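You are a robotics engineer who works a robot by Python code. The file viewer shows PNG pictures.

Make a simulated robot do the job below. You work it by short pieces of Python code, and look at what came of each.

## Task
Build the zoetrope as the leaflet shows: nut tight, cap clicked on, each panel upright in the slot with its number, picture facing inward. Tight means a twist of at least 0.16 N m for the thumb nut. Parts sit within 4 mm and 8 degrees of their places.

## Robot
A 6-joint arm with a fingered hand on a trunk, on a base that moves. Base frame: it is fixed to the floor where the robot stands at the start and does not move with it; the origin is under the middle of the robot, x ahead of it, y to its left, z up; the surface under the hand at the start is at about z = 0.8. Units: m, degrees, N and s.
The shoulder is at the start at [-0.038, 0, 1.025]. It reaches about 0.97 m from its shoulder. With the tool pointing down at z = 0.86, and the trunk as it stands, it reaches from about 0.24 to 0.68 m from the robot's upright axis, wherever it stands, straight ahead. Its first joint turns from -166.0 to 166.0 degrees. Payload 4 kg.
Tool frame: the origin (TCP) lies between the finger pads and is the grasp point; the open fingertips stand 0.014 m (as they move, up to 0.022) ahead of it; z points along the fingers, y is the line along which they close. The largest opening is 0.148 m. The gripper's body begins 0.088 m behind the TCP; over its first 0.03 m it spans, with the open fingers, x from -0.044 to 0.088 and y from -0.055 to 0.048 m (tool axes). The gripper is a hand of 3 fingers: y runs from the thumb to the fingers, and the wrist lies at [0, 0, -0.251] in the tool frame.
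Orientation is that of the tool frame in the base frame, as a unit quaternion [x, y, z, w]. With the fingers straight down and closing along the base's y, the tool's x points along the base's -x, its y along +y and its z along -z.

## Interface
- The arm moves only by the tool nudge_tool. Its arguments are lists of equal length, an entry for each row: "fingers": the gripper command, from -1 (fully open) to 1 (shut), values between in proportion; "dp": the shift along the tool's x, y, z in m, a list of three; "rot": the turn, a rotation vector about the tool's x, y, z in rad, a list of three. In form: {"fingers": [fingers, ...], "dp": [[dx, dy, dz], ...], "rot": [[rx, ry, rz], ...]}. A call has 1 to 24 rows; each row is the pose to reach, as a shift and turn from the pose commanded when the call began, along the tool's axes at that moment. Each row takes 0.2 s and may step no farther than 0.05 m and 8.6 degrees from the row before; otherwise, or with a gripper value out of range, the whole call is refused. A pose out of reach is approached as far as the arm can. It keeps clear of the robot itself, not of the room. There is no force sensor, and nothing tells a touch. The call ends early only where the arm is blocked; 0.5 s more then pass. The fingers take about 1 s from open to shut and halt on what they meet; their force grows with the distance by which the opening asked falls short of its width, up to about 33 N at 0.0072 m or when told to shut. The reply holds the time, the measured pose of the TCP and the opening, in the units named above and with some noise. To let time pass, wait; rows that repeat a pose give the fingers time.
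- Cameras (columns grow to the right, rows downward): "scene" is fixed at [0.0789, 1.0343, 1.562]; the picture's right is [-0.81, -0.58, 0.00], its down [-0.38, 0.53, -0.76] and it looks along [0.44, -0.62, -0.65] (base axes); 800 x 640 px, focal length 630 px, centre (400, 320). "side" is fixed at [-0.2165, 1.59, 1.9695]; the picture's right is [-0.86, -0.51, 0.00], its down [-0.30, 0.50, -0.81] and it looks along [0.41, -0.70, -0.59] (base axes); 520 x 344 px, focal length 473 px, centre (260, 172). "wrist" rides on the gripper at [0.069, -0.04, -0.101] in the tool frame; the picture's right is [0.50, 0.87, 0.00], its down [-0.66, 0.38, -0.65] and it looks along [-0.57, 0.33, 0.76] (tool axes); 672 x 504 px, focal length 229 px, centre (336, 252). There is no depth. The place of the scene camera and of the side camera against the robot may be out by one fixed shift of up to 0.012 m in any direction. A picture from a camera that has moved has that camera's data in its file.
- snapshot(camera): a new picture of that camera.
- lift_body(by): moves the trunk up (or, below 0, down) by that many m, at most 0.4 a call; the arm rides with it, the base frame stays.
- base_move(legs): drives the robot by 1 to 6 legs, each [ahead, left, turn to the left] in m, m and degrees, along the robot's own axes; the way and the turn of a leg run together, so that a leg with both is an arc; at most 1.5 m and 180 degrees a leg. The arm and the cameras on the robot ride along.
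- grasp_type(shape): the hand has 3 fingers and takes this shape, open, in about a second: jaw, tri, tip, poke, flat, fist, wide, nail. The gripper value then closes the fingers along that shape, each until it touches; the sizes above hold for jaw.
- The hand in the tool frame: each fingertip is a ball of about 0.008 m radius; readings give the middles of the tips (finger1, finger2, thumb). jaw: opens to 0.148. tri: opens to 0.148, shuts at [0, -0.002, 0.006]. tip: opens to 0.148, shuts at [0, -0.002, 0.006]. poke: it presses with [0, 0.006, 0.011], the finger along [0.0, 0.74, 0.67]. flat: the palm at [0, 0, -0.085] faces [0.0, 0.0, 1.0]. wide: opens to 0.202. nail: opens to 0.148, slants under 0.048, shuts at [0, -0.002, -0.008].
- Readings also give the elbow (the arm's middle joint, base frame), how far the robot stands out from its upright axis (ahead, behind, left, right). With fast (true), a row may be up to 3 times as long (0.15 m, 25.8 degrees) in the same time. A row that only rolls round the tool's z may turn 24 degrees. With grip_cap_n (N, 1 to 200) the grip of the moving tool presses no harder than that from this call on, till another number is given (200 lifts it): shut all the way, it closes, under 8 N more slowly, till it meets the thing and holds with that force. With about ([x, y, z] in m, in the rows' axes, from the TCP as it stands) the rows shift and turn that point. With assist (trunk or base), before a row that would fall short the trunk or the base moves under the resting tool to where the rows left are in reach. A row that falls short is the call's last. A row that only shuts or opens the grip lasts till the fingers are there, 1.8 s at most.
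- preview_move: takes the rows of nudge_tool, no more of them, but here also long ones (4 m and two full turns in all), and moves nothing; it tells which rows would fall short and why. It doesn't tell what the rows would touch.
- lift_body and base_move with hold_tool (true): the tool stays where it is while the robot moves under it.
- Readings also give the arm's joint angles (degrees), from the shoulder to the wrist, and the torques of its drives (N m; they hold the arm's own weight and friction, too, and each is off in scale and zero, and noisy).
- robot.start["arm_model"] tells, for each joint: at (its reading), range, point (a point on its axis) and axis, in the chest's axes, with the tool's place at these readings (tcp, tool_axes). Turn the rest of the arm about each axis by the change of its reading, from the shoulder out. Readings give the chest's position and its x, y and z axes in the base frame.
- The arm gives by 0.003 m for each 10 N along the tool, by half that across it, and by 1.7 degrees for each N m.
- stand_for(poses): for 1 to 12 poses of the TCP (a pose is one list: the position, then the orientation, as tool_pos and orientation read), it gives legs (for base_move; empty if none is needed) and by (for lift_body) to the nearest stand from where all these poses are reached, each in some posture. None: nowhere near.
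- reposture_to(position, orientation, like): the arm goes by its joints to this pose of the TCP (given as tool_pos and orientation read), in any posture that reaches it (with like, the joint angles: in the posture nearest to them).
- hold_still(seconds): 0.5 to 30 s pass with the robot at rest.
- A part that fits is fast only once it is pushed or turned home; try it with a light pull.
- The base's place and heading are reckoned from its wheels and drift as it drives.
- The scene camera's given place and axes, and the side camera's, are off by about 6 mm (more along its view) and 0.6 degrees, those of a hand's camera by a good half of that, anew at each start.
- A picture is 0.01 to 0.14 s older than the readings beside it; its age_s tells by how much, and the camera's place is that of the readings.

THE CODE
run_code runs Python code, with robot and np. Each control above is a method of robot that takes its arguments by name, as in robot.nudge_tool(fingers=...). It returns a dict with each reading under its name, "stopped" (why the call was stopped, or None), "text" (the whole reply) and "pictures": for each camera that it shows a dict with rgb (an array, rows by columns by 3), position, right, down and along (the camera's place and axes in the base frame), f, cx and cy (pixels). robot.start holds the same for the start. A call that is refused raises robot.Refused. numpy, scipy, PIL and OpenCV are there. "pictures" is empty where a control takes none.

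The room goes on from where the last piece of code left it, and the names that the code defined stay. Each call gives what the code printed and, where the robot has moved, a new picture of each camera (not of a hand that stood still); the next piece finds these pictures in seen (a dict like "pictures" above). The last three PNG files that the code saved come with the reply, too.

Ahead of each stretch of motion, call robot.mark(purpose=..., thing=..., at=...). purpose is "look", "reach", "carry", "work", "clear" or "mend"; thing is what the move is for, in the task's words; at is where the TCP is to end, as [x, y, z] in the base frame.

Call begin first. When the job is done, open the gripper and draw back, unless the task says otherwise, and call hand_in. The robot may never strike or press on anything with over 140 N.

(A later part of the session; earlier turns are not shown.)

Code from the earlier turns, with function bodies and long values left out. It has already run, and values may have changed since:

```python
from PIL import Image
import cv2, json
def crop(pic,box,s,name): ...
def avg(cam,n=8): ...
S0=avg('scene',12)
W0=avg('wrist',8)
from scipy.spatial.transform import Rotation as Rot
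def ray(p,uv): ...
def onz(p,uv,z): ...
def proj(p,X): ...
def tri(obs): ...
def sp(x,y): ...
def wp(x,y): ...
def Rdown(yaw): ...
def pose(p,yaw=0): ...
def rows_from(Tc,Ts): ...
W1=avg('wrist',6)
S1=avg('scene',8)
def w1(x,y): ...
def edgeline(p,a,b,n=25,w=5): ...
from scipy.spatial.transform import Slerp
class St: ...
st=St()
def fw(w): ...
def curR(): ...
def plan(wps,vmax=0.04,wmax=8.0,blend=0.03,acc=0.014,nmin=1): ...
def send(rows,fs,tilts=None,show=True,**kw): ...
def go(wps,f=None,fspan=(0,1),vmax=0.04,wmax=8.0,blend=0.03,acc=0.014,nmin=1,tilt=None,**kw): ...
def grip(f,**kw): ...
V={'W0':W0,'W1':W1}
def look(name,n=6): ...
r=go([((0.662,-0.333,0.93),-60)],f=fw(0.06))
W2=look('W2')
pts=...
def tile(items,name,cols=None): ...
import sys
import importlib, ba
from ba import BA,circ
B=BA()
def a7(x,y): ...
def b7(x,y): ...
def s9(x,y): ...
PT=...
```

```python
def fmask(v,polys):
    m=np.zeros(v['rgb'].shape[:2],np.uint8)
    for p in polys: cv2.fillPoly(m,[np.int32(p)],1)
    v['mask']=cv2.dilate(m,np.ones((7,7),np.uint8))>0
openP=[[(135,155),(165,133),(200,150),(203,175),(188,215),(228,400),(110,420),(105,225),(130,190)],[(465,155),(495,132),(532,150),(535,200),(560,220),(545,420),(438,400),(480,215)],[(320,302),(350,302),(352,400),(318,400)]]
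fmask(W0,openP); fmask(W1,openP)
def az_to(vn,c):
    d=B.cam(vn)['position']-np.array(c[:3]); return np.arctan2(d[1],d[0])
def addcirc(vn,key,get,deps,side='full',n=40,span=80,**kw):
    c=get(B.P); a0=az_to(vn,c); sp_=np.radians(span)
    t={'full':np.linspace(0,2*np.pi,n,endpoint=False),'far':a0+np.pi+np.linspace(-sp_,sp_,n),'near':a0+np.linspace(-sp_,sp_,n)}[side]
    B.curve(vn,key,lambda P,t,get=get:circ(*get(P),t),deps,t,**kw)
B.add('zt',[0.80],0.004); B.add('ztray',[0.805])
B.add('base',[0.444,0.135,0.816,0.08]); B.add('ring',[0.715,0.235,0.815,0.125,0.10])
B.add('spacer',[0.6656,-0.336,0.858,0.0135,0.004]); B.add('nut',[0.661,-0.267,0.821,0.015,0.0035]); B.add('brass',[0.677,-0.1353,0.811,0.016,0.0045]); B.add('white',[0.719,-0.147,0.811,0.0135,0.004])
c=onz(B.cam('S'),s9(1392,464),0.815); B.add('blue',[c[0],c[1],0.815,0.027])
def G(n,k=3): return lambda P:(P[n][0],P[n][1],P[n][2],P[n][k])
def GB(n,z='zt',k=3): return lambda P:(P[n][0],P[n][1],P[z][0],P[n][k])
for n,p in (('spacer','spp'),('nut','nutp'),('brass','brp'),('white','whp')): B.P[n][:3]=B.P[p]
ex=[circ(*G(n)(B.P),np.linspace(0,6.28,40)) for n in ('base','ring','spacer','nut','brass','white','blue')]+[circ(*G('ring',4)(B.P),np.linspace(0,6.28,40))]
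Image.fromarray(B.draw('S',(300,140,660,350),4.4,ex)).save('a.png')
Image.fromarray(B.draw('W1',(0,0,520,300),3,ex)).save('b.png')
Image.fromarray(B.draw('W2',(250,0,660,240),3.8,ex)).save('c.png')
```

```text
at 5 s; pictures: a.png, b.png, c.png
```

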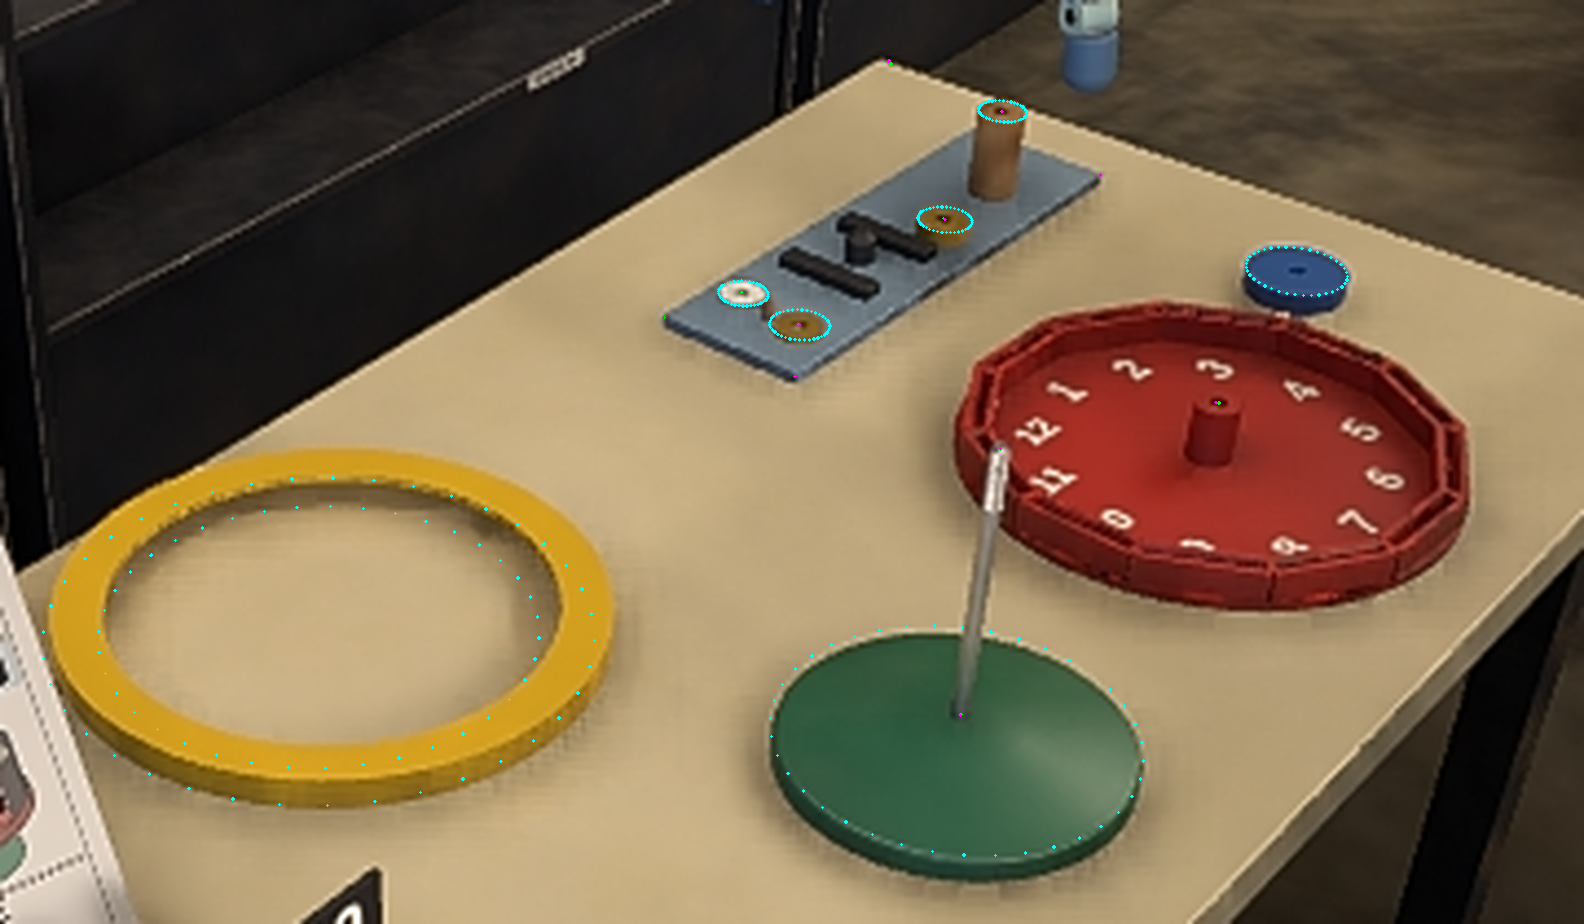

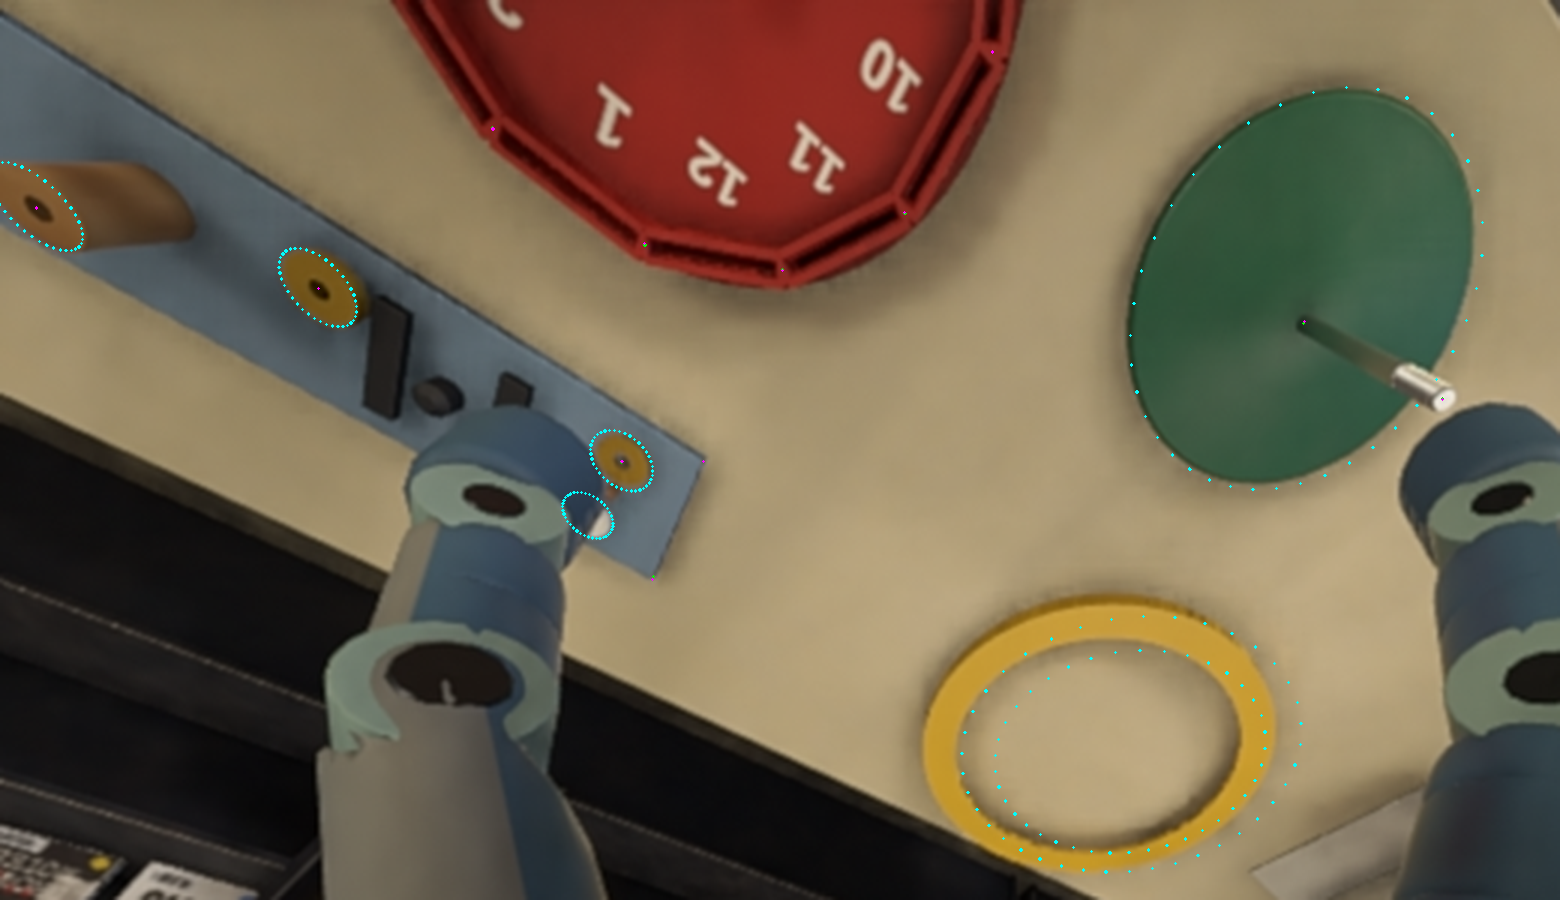

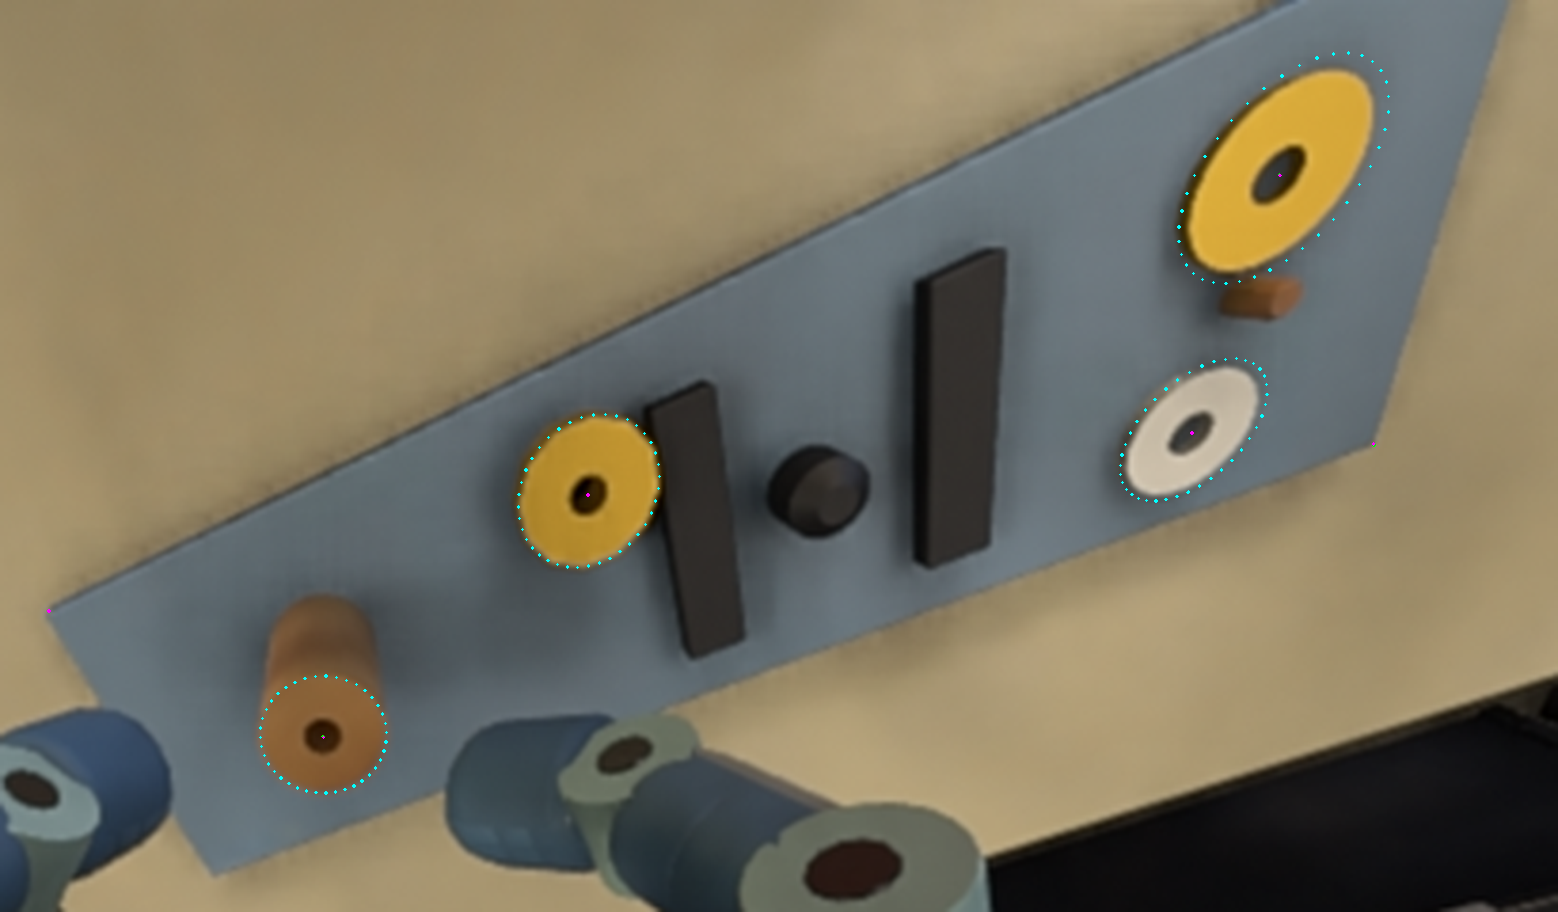

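```python
B.P['brass'][3]=0.014; B.P['white'][3]=0.012; B.P['base'][3]=0.078
c=tri([(B.cam('S'),(300+333/4.4,140+612/4.4)),(B.cam('W1'),(1099/3,738/3))])[0]; print(c); B.P['ring']=np.r_[c,0.121,0.098]
for v in ('W0','W1','S'):
    addcirc(v,'base_f',G('base'),['base'],'far',pol=None,w=4)
    addcirc(v,'base_n',GB('base'),['base','zt'],'near',w=4,span=60)
    addcirc(v,'ring_in',G('ring',4),['ring'],'near',w=4)
    addcirc(v,'ring_of',G('ring'),['ring'],'far',w=4)
addcirc('S','blue_f',G('blue'),['blue'],'far',n=16,w=2); addcirc('S','blue_n',GB('blue'),['blue','zt'],'near',n=16,w=2)
for n in ('brass','white','nut'):
    addcirc('W2',n+'o',G(n),[n],'full',w=2,pol=[-1,-1,0]); addcirc('W2',n+'i',G(n,4),[n],'full',n=16,w=2,pol=[1,1,0])
addcirc('W2','spo',G('spacer'),['spacer'],'far',w=2); addcirc('W2','spi',G('spacer',4),['spacer'],'full',n=16,w=2)
addcirc('W2','spb',GB('spacer','ztray'),['spacer','ztray'],'near',n=16,w=3,span=70)
addcirc('W1','spb',GB('spacer','ztray'),['spacer','ztray'],'near',n=16,w=3,span=70)
addcirc('S','spb',GB('spacer','ztray'),['spacer','ztray'],'near',n=8,w=2,span=70)
addcirc('W1','spo',G('spacer'),['spacer'],'far',w=2); addcirc('W1','spi',G('spacer',4),['spacer'],'full',n=12,w=2)
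for v in ('W0','W1'): addcirc(v,'nuto',G('nut'),['nut'],'far',n=16,w=2)
addcirc('W1','brasso',G('brass'),['brass'],'full',n=20,w=2,pol=[-1,-1,1])
for n,p in (('spacer','spp'),('nut','nutp'),('brass','brp'),('white','whp')):
    for v,uv in PT[p].items():
        del B.obs[(v,p)]; B.point(v,n,uv,0.6)
B.add('ztip',[0.96]); B.add('zfoot',[0.822])
for p,z in (('tip','ztip'),('foot','zfoot')):
    for v,uv in PT[p].items(): B.point(v,p,uv,0.6 if p=='tip' else 1.2,fn=lambda P,z=z:np.array([[P['base'][0],P['base'][1],P[z][0]]]),deps=['base',z])
for p in ('tc1','tc2','tc3'):
    for v,uv in PT[p].items(): B.point(v,p,uv,0.7,fn=lambda P,p=p:np.array([[P[p][0],P[p][1],P['ztray'][0]]]),deps=[p,'ztray'])
for v,uv in PT['tab'].items(): B.point(v,'tab',uv,0.7,fn=lambda P:np.array([[P['tab'][0],P['tab'][1],P['zt'][0]]]),deps=['tab','zt'])
# flat washer tops: the sign of the polarity follows the curve's normal
for k,o in B.obs.items():
    if 'cf' in o and o['pol'] is not None:
        B.extract(k); n1=len(o['q']); o['pol']=[-x for x in o['pol']]; B.extract(k); n2=len(o['q']); print(k,n1,n2)
        if n1>=n2: o['pol']=[-x for x in o['pol']]
B.run(ws=(None,None,2,1.5)); B.report(['mw','ms','g0','zt','ztray','ztip','zfoot','base','ring','spacer','nut','brass','white','blue','hubp'])
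Image.fromarray(B.draw('S',(300,140,660,350),4.4)).save('a.png')
Image.fromarray(B.draw('W1',(0,0,520,300),3)).save('b.png')
Image.fromarray(B.draw('W2',(250,0,660,240),3.8)).save('c.png')
```

```text
[0.7201 0.2107 0.8028]
('W2', 'brasso') 6 40
('W2', 'brassi') 11 16
('W2', 'whiteo') 12 40
('W2', 'whitei') 2 16
('W2', 'nuto') 7 40
('W2', 'nuti') 7 16
('W1', 'brasso') 0 13
mw [ 2.03 -0.74  0.55 -2.99 -3.57  1.  ] +- [1.48 2.2  2.26 1.76 2.99 3.26]
ms [ 6.83 -7.36  5.39 13.93 -3.5   3.42] +- [5.72 3.82 6.31 1.88 3.44 3.17]
g0 [ 1.96 -1.34  0.13] +- [0.94 0.94 1.99]
zt [801.04] +- [2.87]
ztray [805.81] +- [2.97]
ztip [961.76] +- [2.71]
zfoot [825.81] +- [3.66]
base [444.88 135.57 811.06  79.32] +- [2.04 1.82 2.85 0.39]
ring [724.62 213.6  815.28 104.83 104.98] +- [2.95 2.7  2.87 0.63 0.55]
spacer [ 667.59 -336.86  855.87   13.71    4.  ] +- [2.22 1.82 2.9  0.17 0.1 ]
nut [ 662.85 -266.56  819.87   14.84    3.9 ] +- [2.1  1.67 2.91 0.13 0.11]
brass [ 678.77 -134.53  810.19   14.07    4.09] +- [2.18 1.79 2.88 0.09 0.09]
white [ 720.71 -146.48  810.57   12.08    4.02] +- [2.43 2.07 3.01 0.11 0.11]
blue [ 483.78 -337.37  812.97   27.05] +- [1.67 2.8  3.08 0.71]
hubp [ 454.43 -153.81  832.79] +- [1.66 2.33 3.9 ]
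W0/tip:2|0.19  W1/tip:2|0.19  S/tip:2|0.21  W0/foot:2|0.96  W1/foot:2|0.19  S/foot:2|0.33  W1/tc1:2|0.96  W2/tc1:2|0.25  S/tc1:2|0.18  W1/tc2:2|0.10  S/tc2:2|0.24  W2/tc3:2|0.07  S/tc3:2|0.25  W2/tab:2|0.38  S/tab:2|1.03  W0/hubp:2|0.10  S/hubp:2|0.26  W0/c1:2|0.25  W1/c1:2|0.23  W0/c2:2|0.29  W1/c2:2|0.26  W0/c3:2|0.28  W1/c3:2|0.26  W0/c4:2|0.30  W1/c4:2|0.27  W0/c5:2|0.42  W1/c5:2|0.37  W0/base_f:40|0.06  W0/base_n:40|0.18  W0/ring_in:40|0.10  W0/ring_of:40|0.29  W1/base_f:39|0.08  W1/base_n:40|0.08  W1/ring_in:40|0.07  W1/ring_of:40|0.14  S/base_f:39|0.13  S/base_n:40|0.09  S/ring_in:40|0.10  S/ring_of:40|0.71  S/blue_f:16|0.07  S/blue_n:16|0.08  W2/brasso:40|0.10  W2/brassi:16|0.13  W2/whiteo:40|0.06  W2/whitei:16|0.06  W2/nuto:40|0.14  W2/nuti:16|0.07  W2/spo:40|0.04  W2/spi:16|0.05  W2/spb:16|0.09  W1/spb:16|0.08  S/spb:8|0.13  W1/spo:18|0.13  W1/spi:12|0.06  W0/nuto:16|0.09  W1/nuto:16|0.13  W1/brasso:13|0.11  W1/spacer:2|0.43  W2/spacer:2|0.02  S/spacer:2|0.14  W0/nut:2|0.74  W1/nut:2|0.42  W2/nut:2|0.11  S/nut:2|0.18  W1/brass:2|0.19  W2/brass:2|0.34  S/brass:2|0.13  W2/white:2|0.27  S/white:2|0.08
at 5 s; pictures: a.png, b.png, c.png
```

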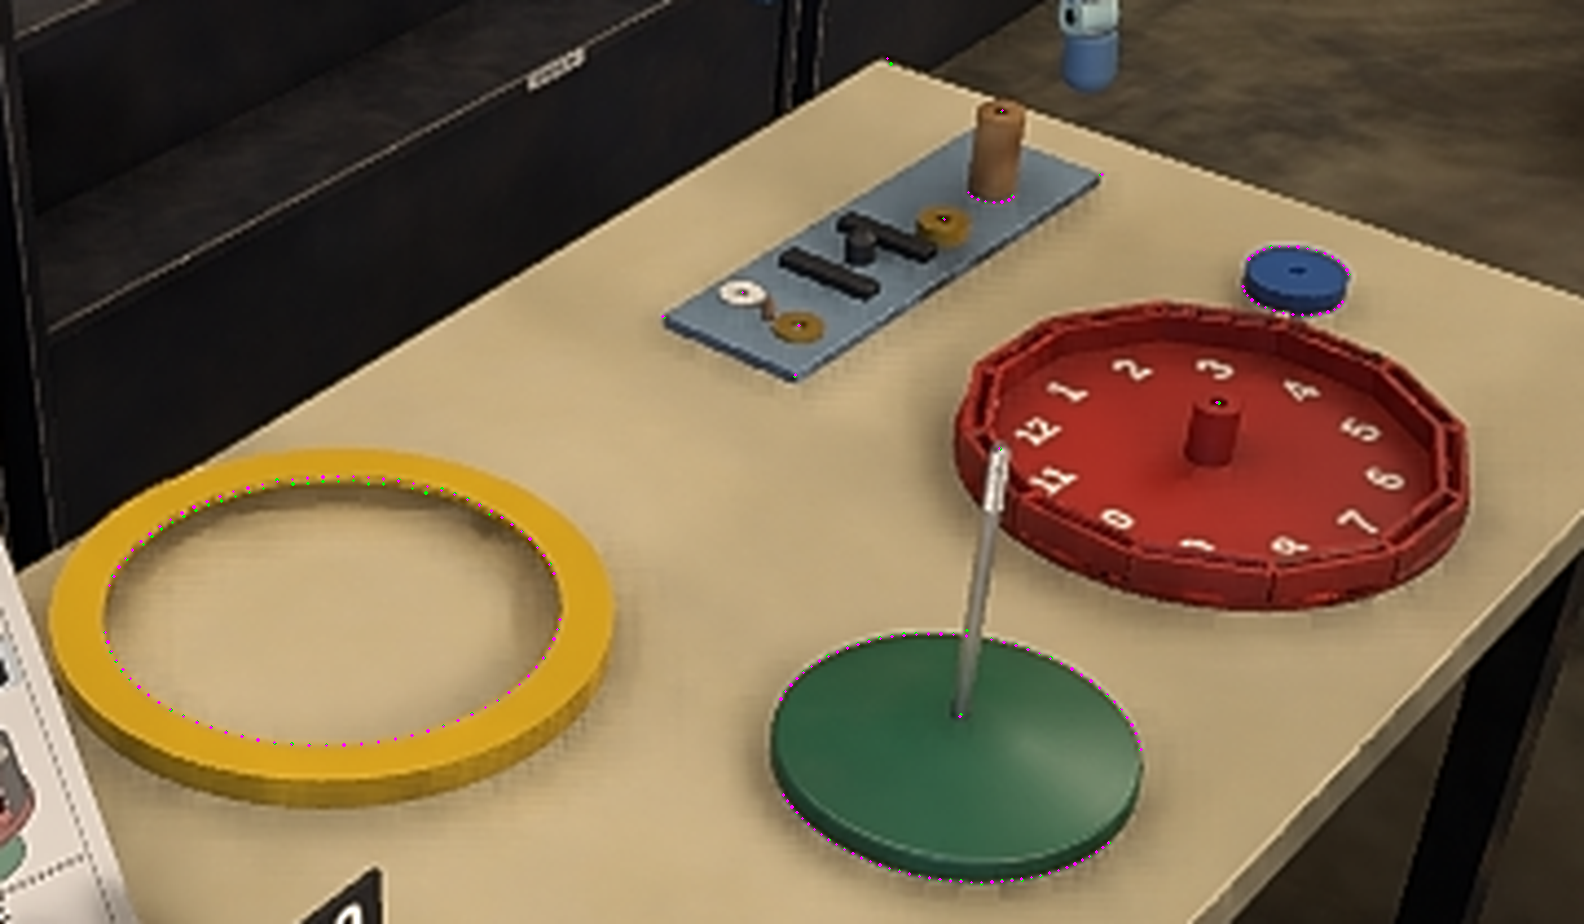

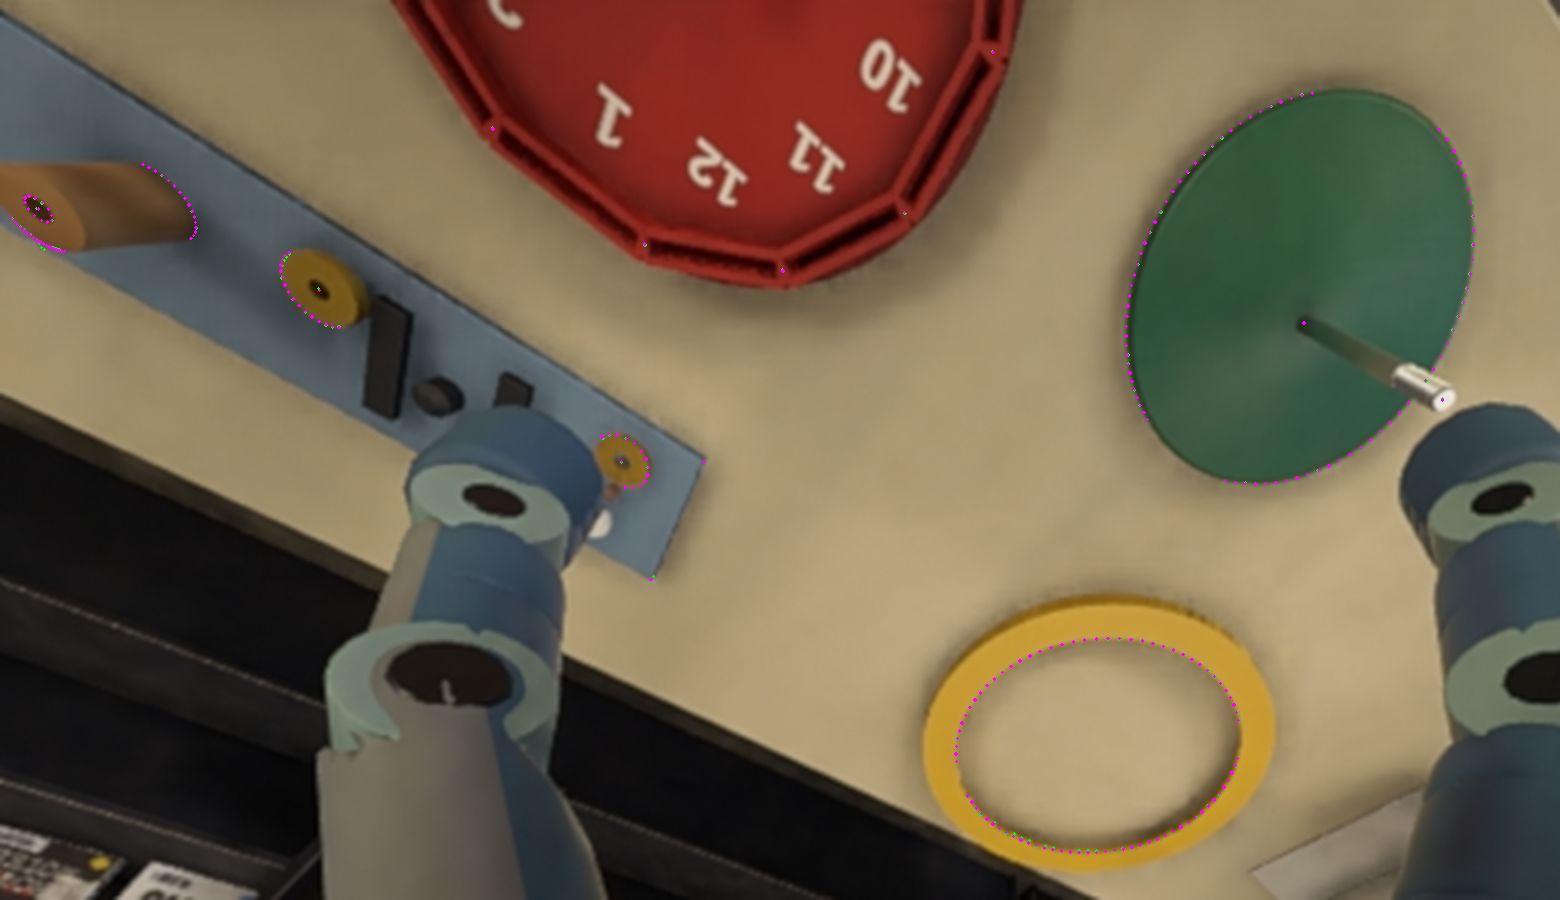

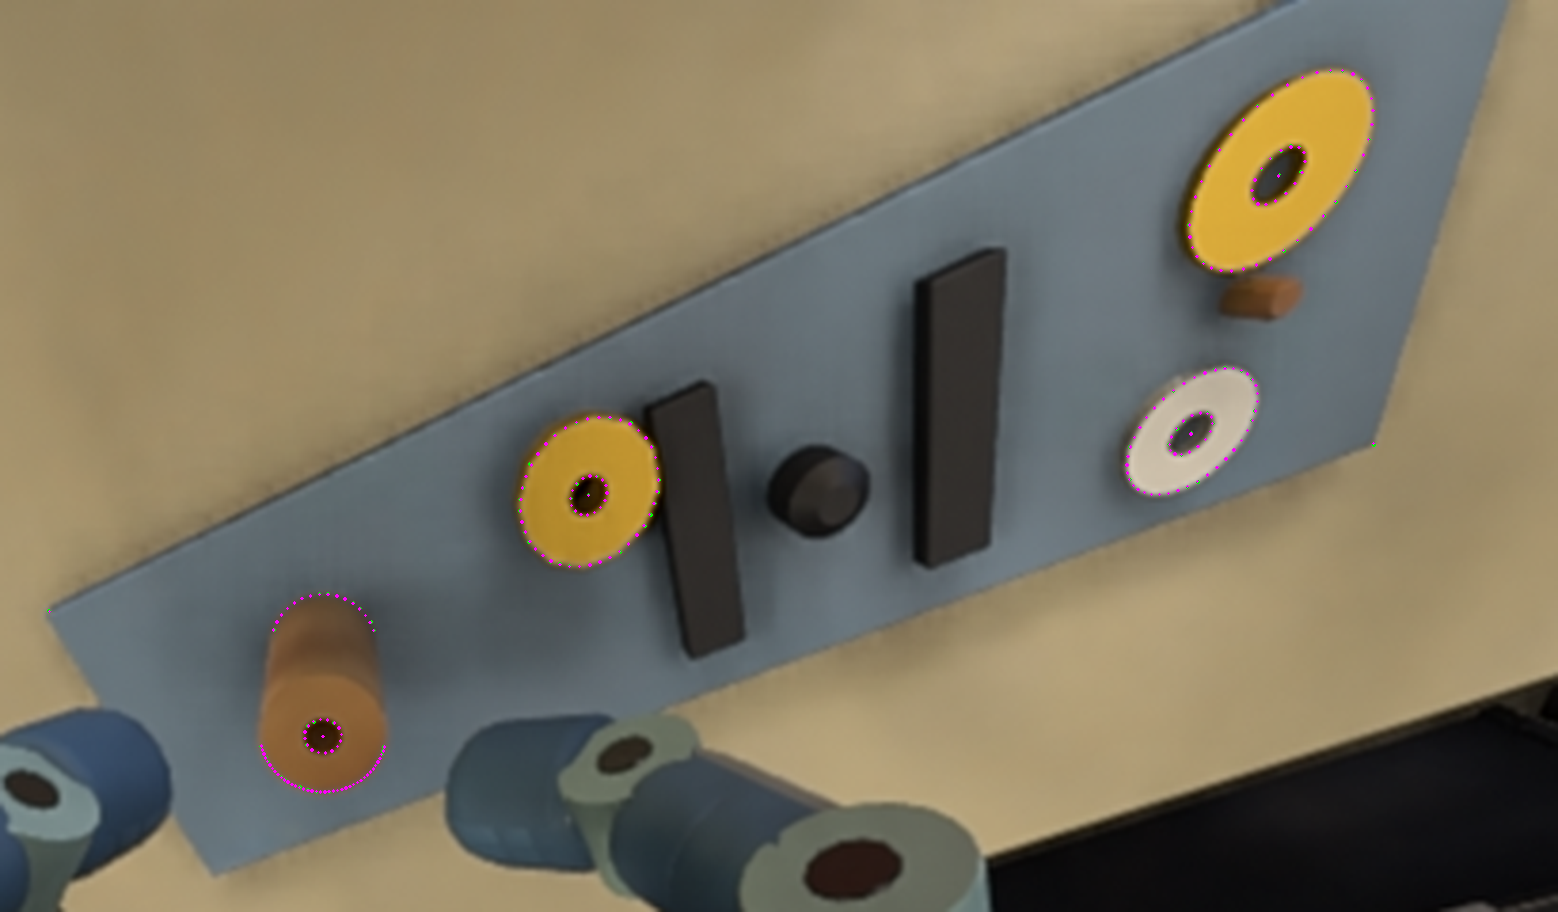

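```python
B.P['ring'][3]=0.129
B.run(ws=(None,2,1.5)); B.report(['mw','zt','base','ring','spacer'],keys=[k for k in B.obs if 'ring' in k[1]])
Rc=np.array([[0.5,0.8660254,0],[-0.6543*0.8660254/1*1.1547*0.8660254,0.3783,-0.6543],[0,0,0]])
ca=np.array([-0.5667,0.3272,0.7562]); ca/=np.linalg.norm(ca); cr=np.array([0.5,0.8660254,0]); cd=np.cross(ca,cr)
Rct=np.stack([cr,cd,ca],1); pct=np.array([0.0693,-0.04,-0.1014])
def toolpose(vn,corr=True):
    P=dict(B.P); P['mw']=np.zeros(6)
    if not corr: P['n_'+vn]=np.zeros(6)
    c=B.cam(vn,P); R=np.stack([c['right'],c['down'],c['along']],1)@Rct.T
    return c['position']-R@pct,Rot.from_matrix(R)
for v in ('W0','W1','W2'):
    p,R=toolpose(v,False); print(v,p,R.as_quat())
off=np.array([-0.0028,-0.0009,-0.0004])
tgt=B.P['spacer'][:3]+[0,0,-0.005]-Rdown(-60).apply([0,-0.0015,0])
robot.mark(purpose='reach',thing='spacer',at=list(map(float,tgt)))
c=tgt-off
r=go([(c+[0,0,0.035],-60),(c,-60)],blend=0.015,acc=0.01)
print(r['fingertips'])
W3=look('W3'); B.view('W3',W3,'mw'); p,R=toolpose('W3',False); print(p,R.as_quat(),p-tgt)
Image.fromarray(B.draw('W3',(200,100,480,330),5,[circ(*G('spacer')(B.P),np.linspace(0,6.28,40)),circ(*G('spacer',4)(B.P),np.linspace(0,6.28,20))])).save('a.png')
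```

```text
mw [ 1.82 -0.99  0.5  -1.59 -2.76  0.74] +- [1.47 2.18 2.26 1.7  2.97 3.25]
zt [801.24] +- [2.86]
base [444.22 135.05 811.47  79.19] +- [2.03 1.81 2.85 0.38]
ring [724.26 213.54 814.77 129.46 105.17] +- [2.94 2.7  2.86 0.73 0.55]
spacer [ 666.98 -336.59  855.98   13.69    3.99] +- [2.21 1.82 2.9  0.17 0.1 ]
W0/ring_in:40|0.09  W0/ring_of:37|0.23  W1/ring_in:40|0.06  W1/ring_of:36|0.17  S/ring_in:40|0.10  S/ring_of:37|0.13
W0 [0.4359 0.1245 1.1003] [-0.0002  1.     -0.0001  0.    ]
W1 [0.534  0.0263 1.0998] [-0.001   1.     -0.0008  0.0003]
W2 [ 0.6607 -0.3339  0.93  ] [ 0.4992  0.8665  0.0017 -0.002 ]
t 6.6 cmd [ 0.6711 -0.3349  0.8514] yaw -60.0 err mm [-0.6 -1.1  0.3] deg [ 0.26 -0.02 -0.  ] w 0.059 stop None
[[0.0329, 0.0188, 0.0059], [-0.0328, 0.0186, 0.0057], [-0.0003, -0.0382, 0.0063]]
[ 0.672  -0.3356  0.8515] [ 0.5     0.866   0.0018 -0.0021] [0.0037 0.0003 0.0005]
at 7 s; pictures: scene, wrist, side, a.png
```

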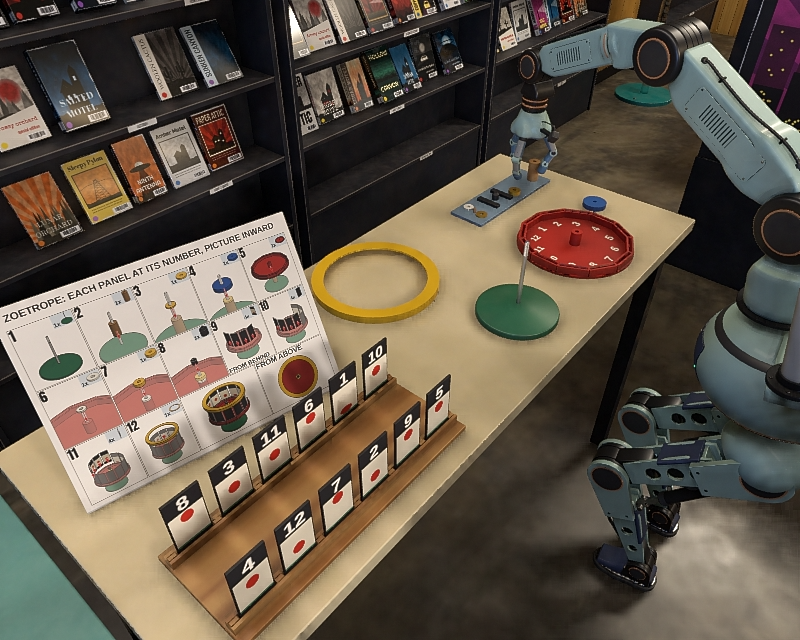

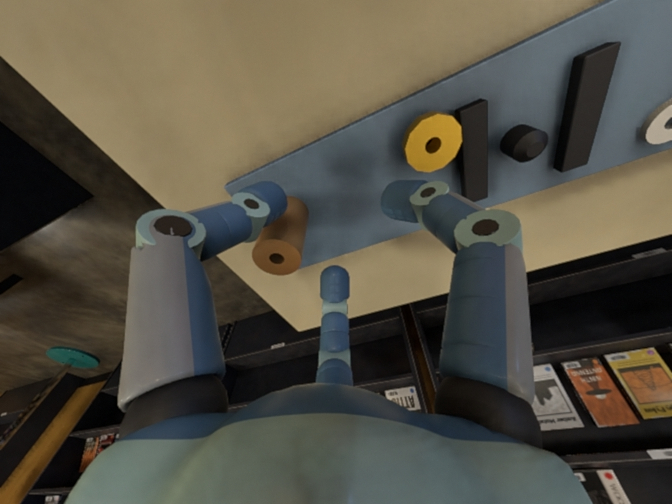

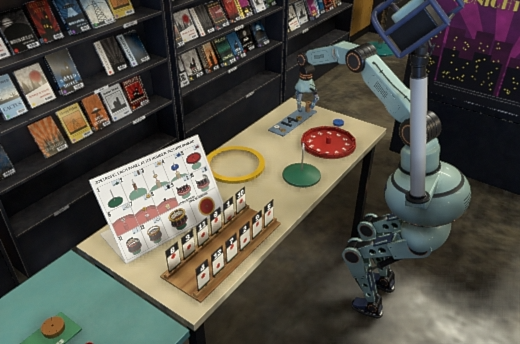

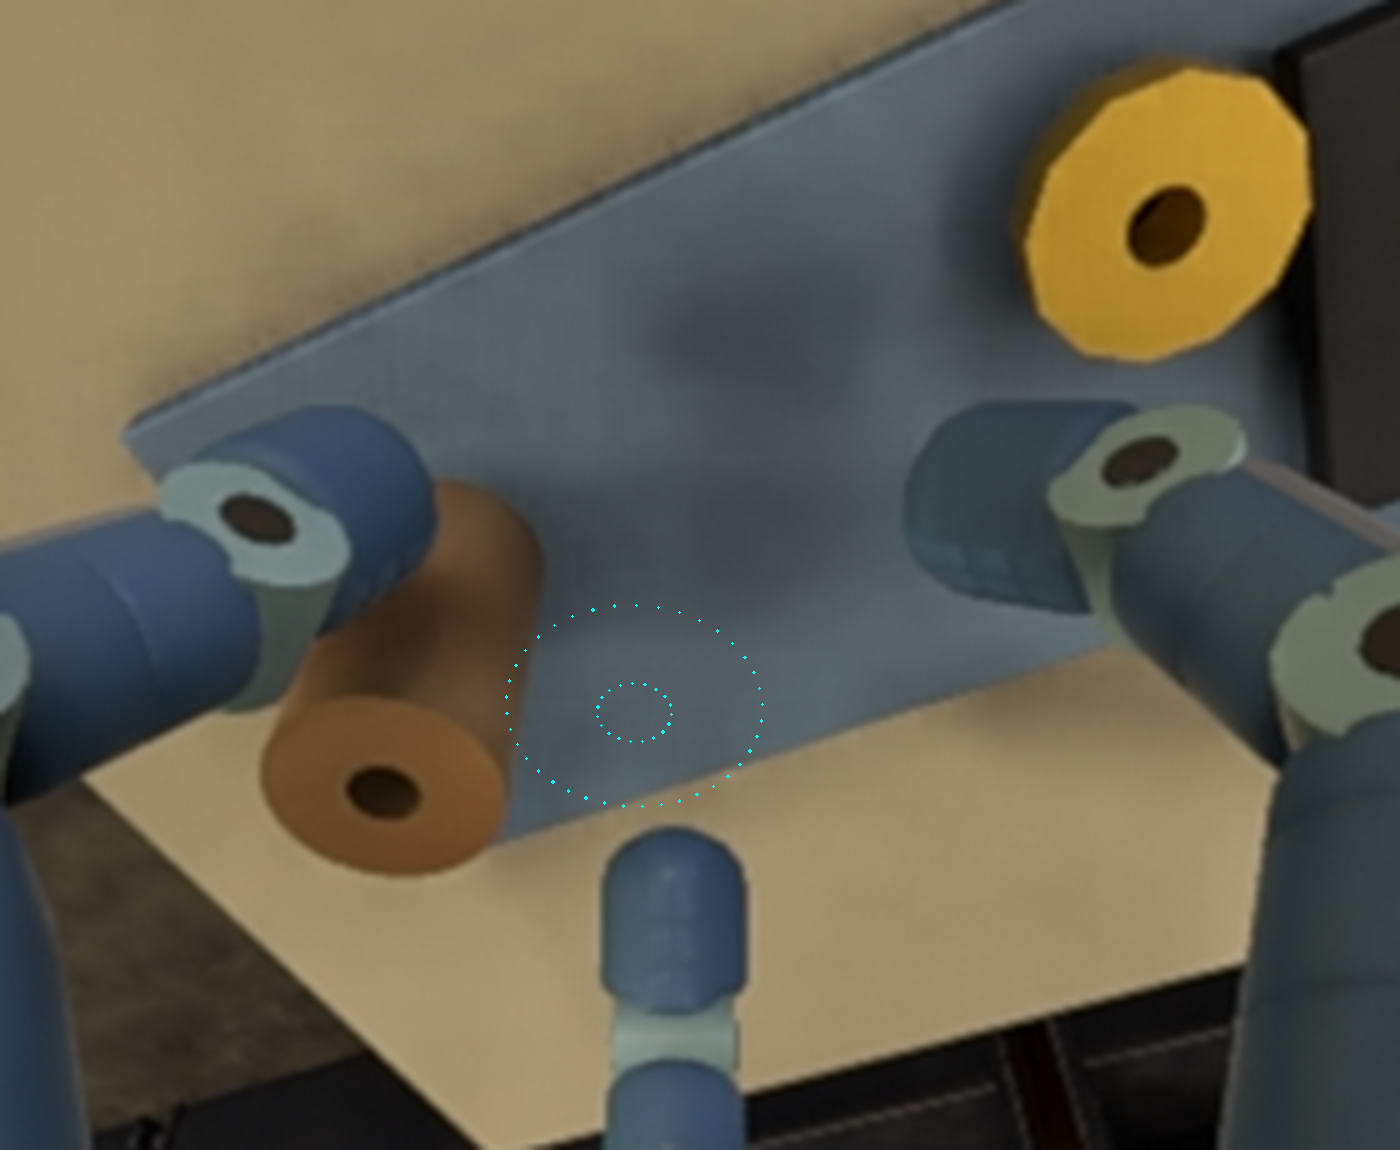

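```python
S2=avg('scene',8); B.view('S2',S2,'ms',noise=None)
def c5(x,y): return (200+x/5,100+y/5)
c=onz(B.cam('W3'),c5(384,793),B.P['spacer'][2]); print(c)
B.add('sp2',c[:2])
G2=lambda k,z=None: (lambda P:(P['sp2'][0],P['sp2'][1],P['spacer'][2] if z is None else P[z][0],P['spacer'][k]))
addcirc('W3','spo',G2(3),['spacer','sp2'],'far',w=3); addcirc('W3','spi',G2(4),['spacer','sp2'],'full',n=16,w=3)
addcirc('W3','nuto',G('nut'),['nut'],'full',w=3,pol=B.obs[('W2','nuto')]['pol']); addcirc('W3','nuti',G('nut',4),['nut'],'full',n=16,w=3,pol=B.obs[('W2','nuti')]['pol'])
addcirc('W3','whiteo',G('white'),['white'],'full',w=4,pol=B.obs[('W2','whiteo')]['pol'])
addcirc('S2','spb',G2(3,'ztray'),['spacer','sp2','ztray'],'near',n=8,w=2,span=70)
B.point('W3','tc3',c5(124,433),0.7,fn=lambda P:np.array([[P['tc3'][0],P['tc3'][1],P['ztray'][0]]]),deps=['tc3','ztray'])
B.run(ws=(None,2,1.5)); B.report(['mw','n_W2','n_W3','zt','ztray','base','ztip','spacer','sp2','nut'],keys=[k for k in B.obs if k[0] in('W3','S2')])
Image.fromarray(B.draw('W3',(200,0,672,330),3.4)).save('a.png')
tile([(S1,(440,140,620,240),5),(S2,(440,140,620,240),5)],'b.png',1)
```

```text
[ 0.6625 -0.3673  0.856 ]
mw [ 1.69 -1.27  0.27 -1.86 -3.14  0.83] +- [1.41 2.   2.21 1.6  2.93 3.23]
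n_W2 [ 0.08 -0.21 -0.09 -0.44  0.14 -0.81] +- [0.31 0.3  0.34 1.29 1.38 1.08]
n_W3 [-0.06  0.23 -0.05  0.06  0.11  0.68] +- [0.31 0.3  0.35 1.34 1.46 1.14]
zt [801.38] +- [2.74]
ztray [806.29] +- [2.78]
base [444.15 134.69 811.6   79.16] +- [1.93 1.42 2.72 0.31]
ztip [962.12] +- [2.69]
spacer [ 666.59 -336.81  856.23   13.69    4.04] +- [1.71 1.71 2.75 0.14 0.07]
sp2 [ 661.99 -366.91] +- [1.82 1.9 ]
nut [ 661.92 -266.71  820.13   14.79    4.03] +- [1.63 1.62 2.75 0.1  0.07]
W3/spo:39|0.05  W3/spi:16|0.06  W3/nuto:40|0.20  W3/nuti:16|0.12  W3/whiteo:18|0.06  S2/spb:8|0.16  W3/tc3:2|0.11
at 7 s; pictures: a.png, b.png
```

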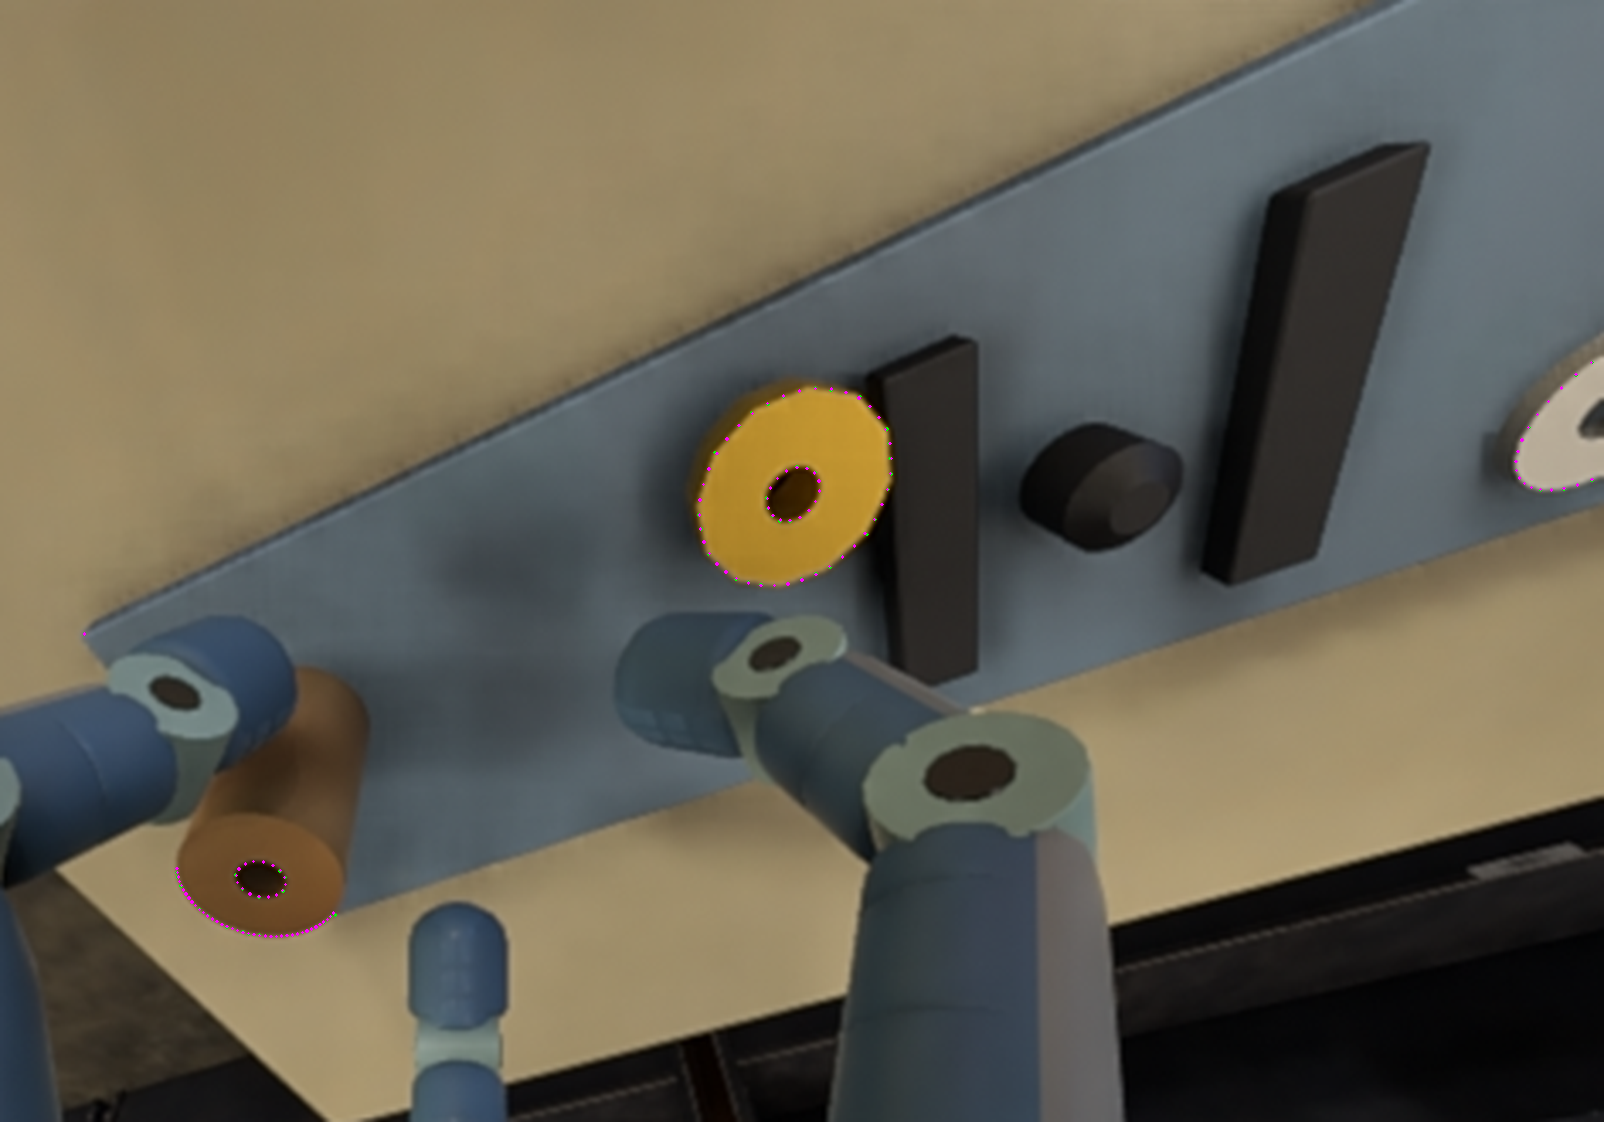

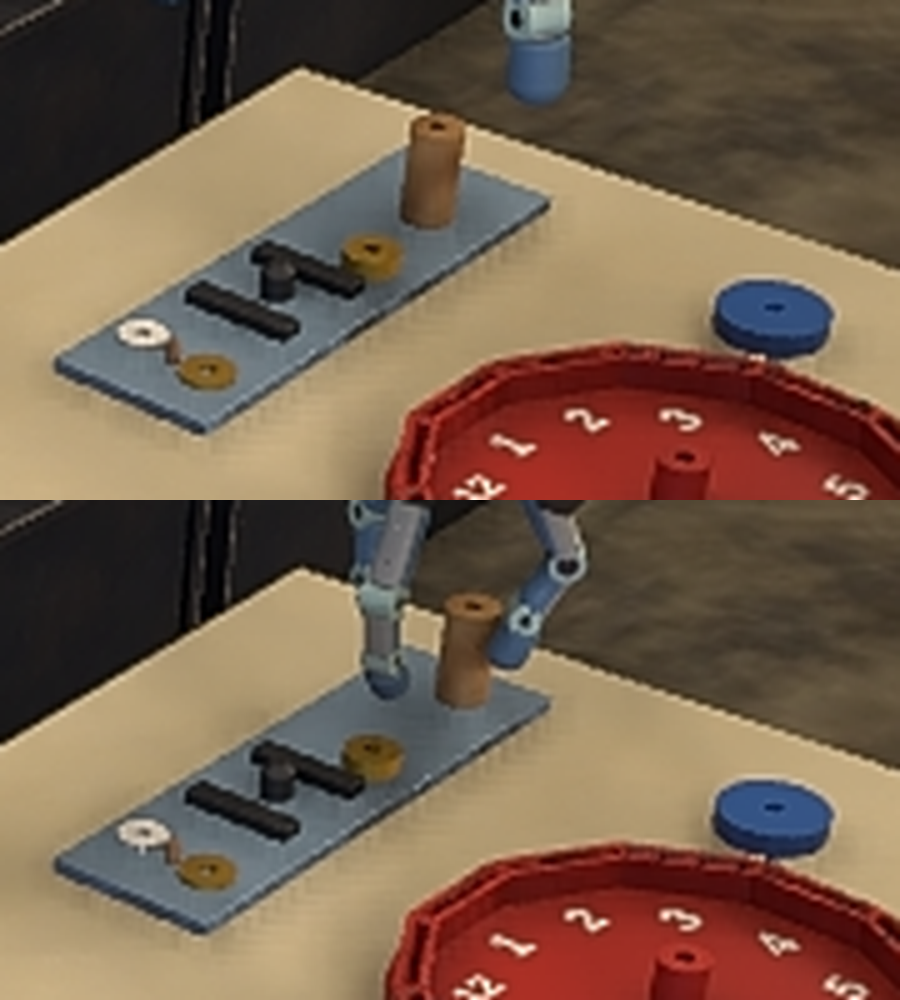

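```python
tgt=np.r_[B.P['sp2'],0.8515]
robot.mark(purpose='mend',thing='spacer',at=list(map(float,tgt)))
r=go([(tgt+[0.0,0.0008,0],-60)],acc=0.01)
W4=look('W4'); B.view('W4',W4,'mw'); p,R=toolpose('W4',False); print(p,R.as_quat(),p-tgt,r['fingertips'])
Image.fromarray(B.draw('W4',(200,100,480,330),5,[circ(*G2(3)(B.P),np.linspace(0,6.28,40)),circ(*G2(4)(B.P),np.linspace(0,6.28,20))])).save('a.png')
```

```text
t 7.6 cmd [ 0.662  -0.3661  0.8515] yaw -60.0 err mm [ 0.5 -1.5 -0.9] deg [ 0.26 -0.02 -0.  ] w 0.059 stop None
[ 0.6618 -0.366   0.8514] [ 0.4986  0.8668  0.0018 -0.0016] [-0.0002  0.0009 -0.0001] [[0.0329, 0.0188, 0.0059], [-0.0328, 0.0186, 0.0057], [-0.0003, -0.0382, 0.0063]]
at 8 s; pictures: scene, wrist, side, a.png
```

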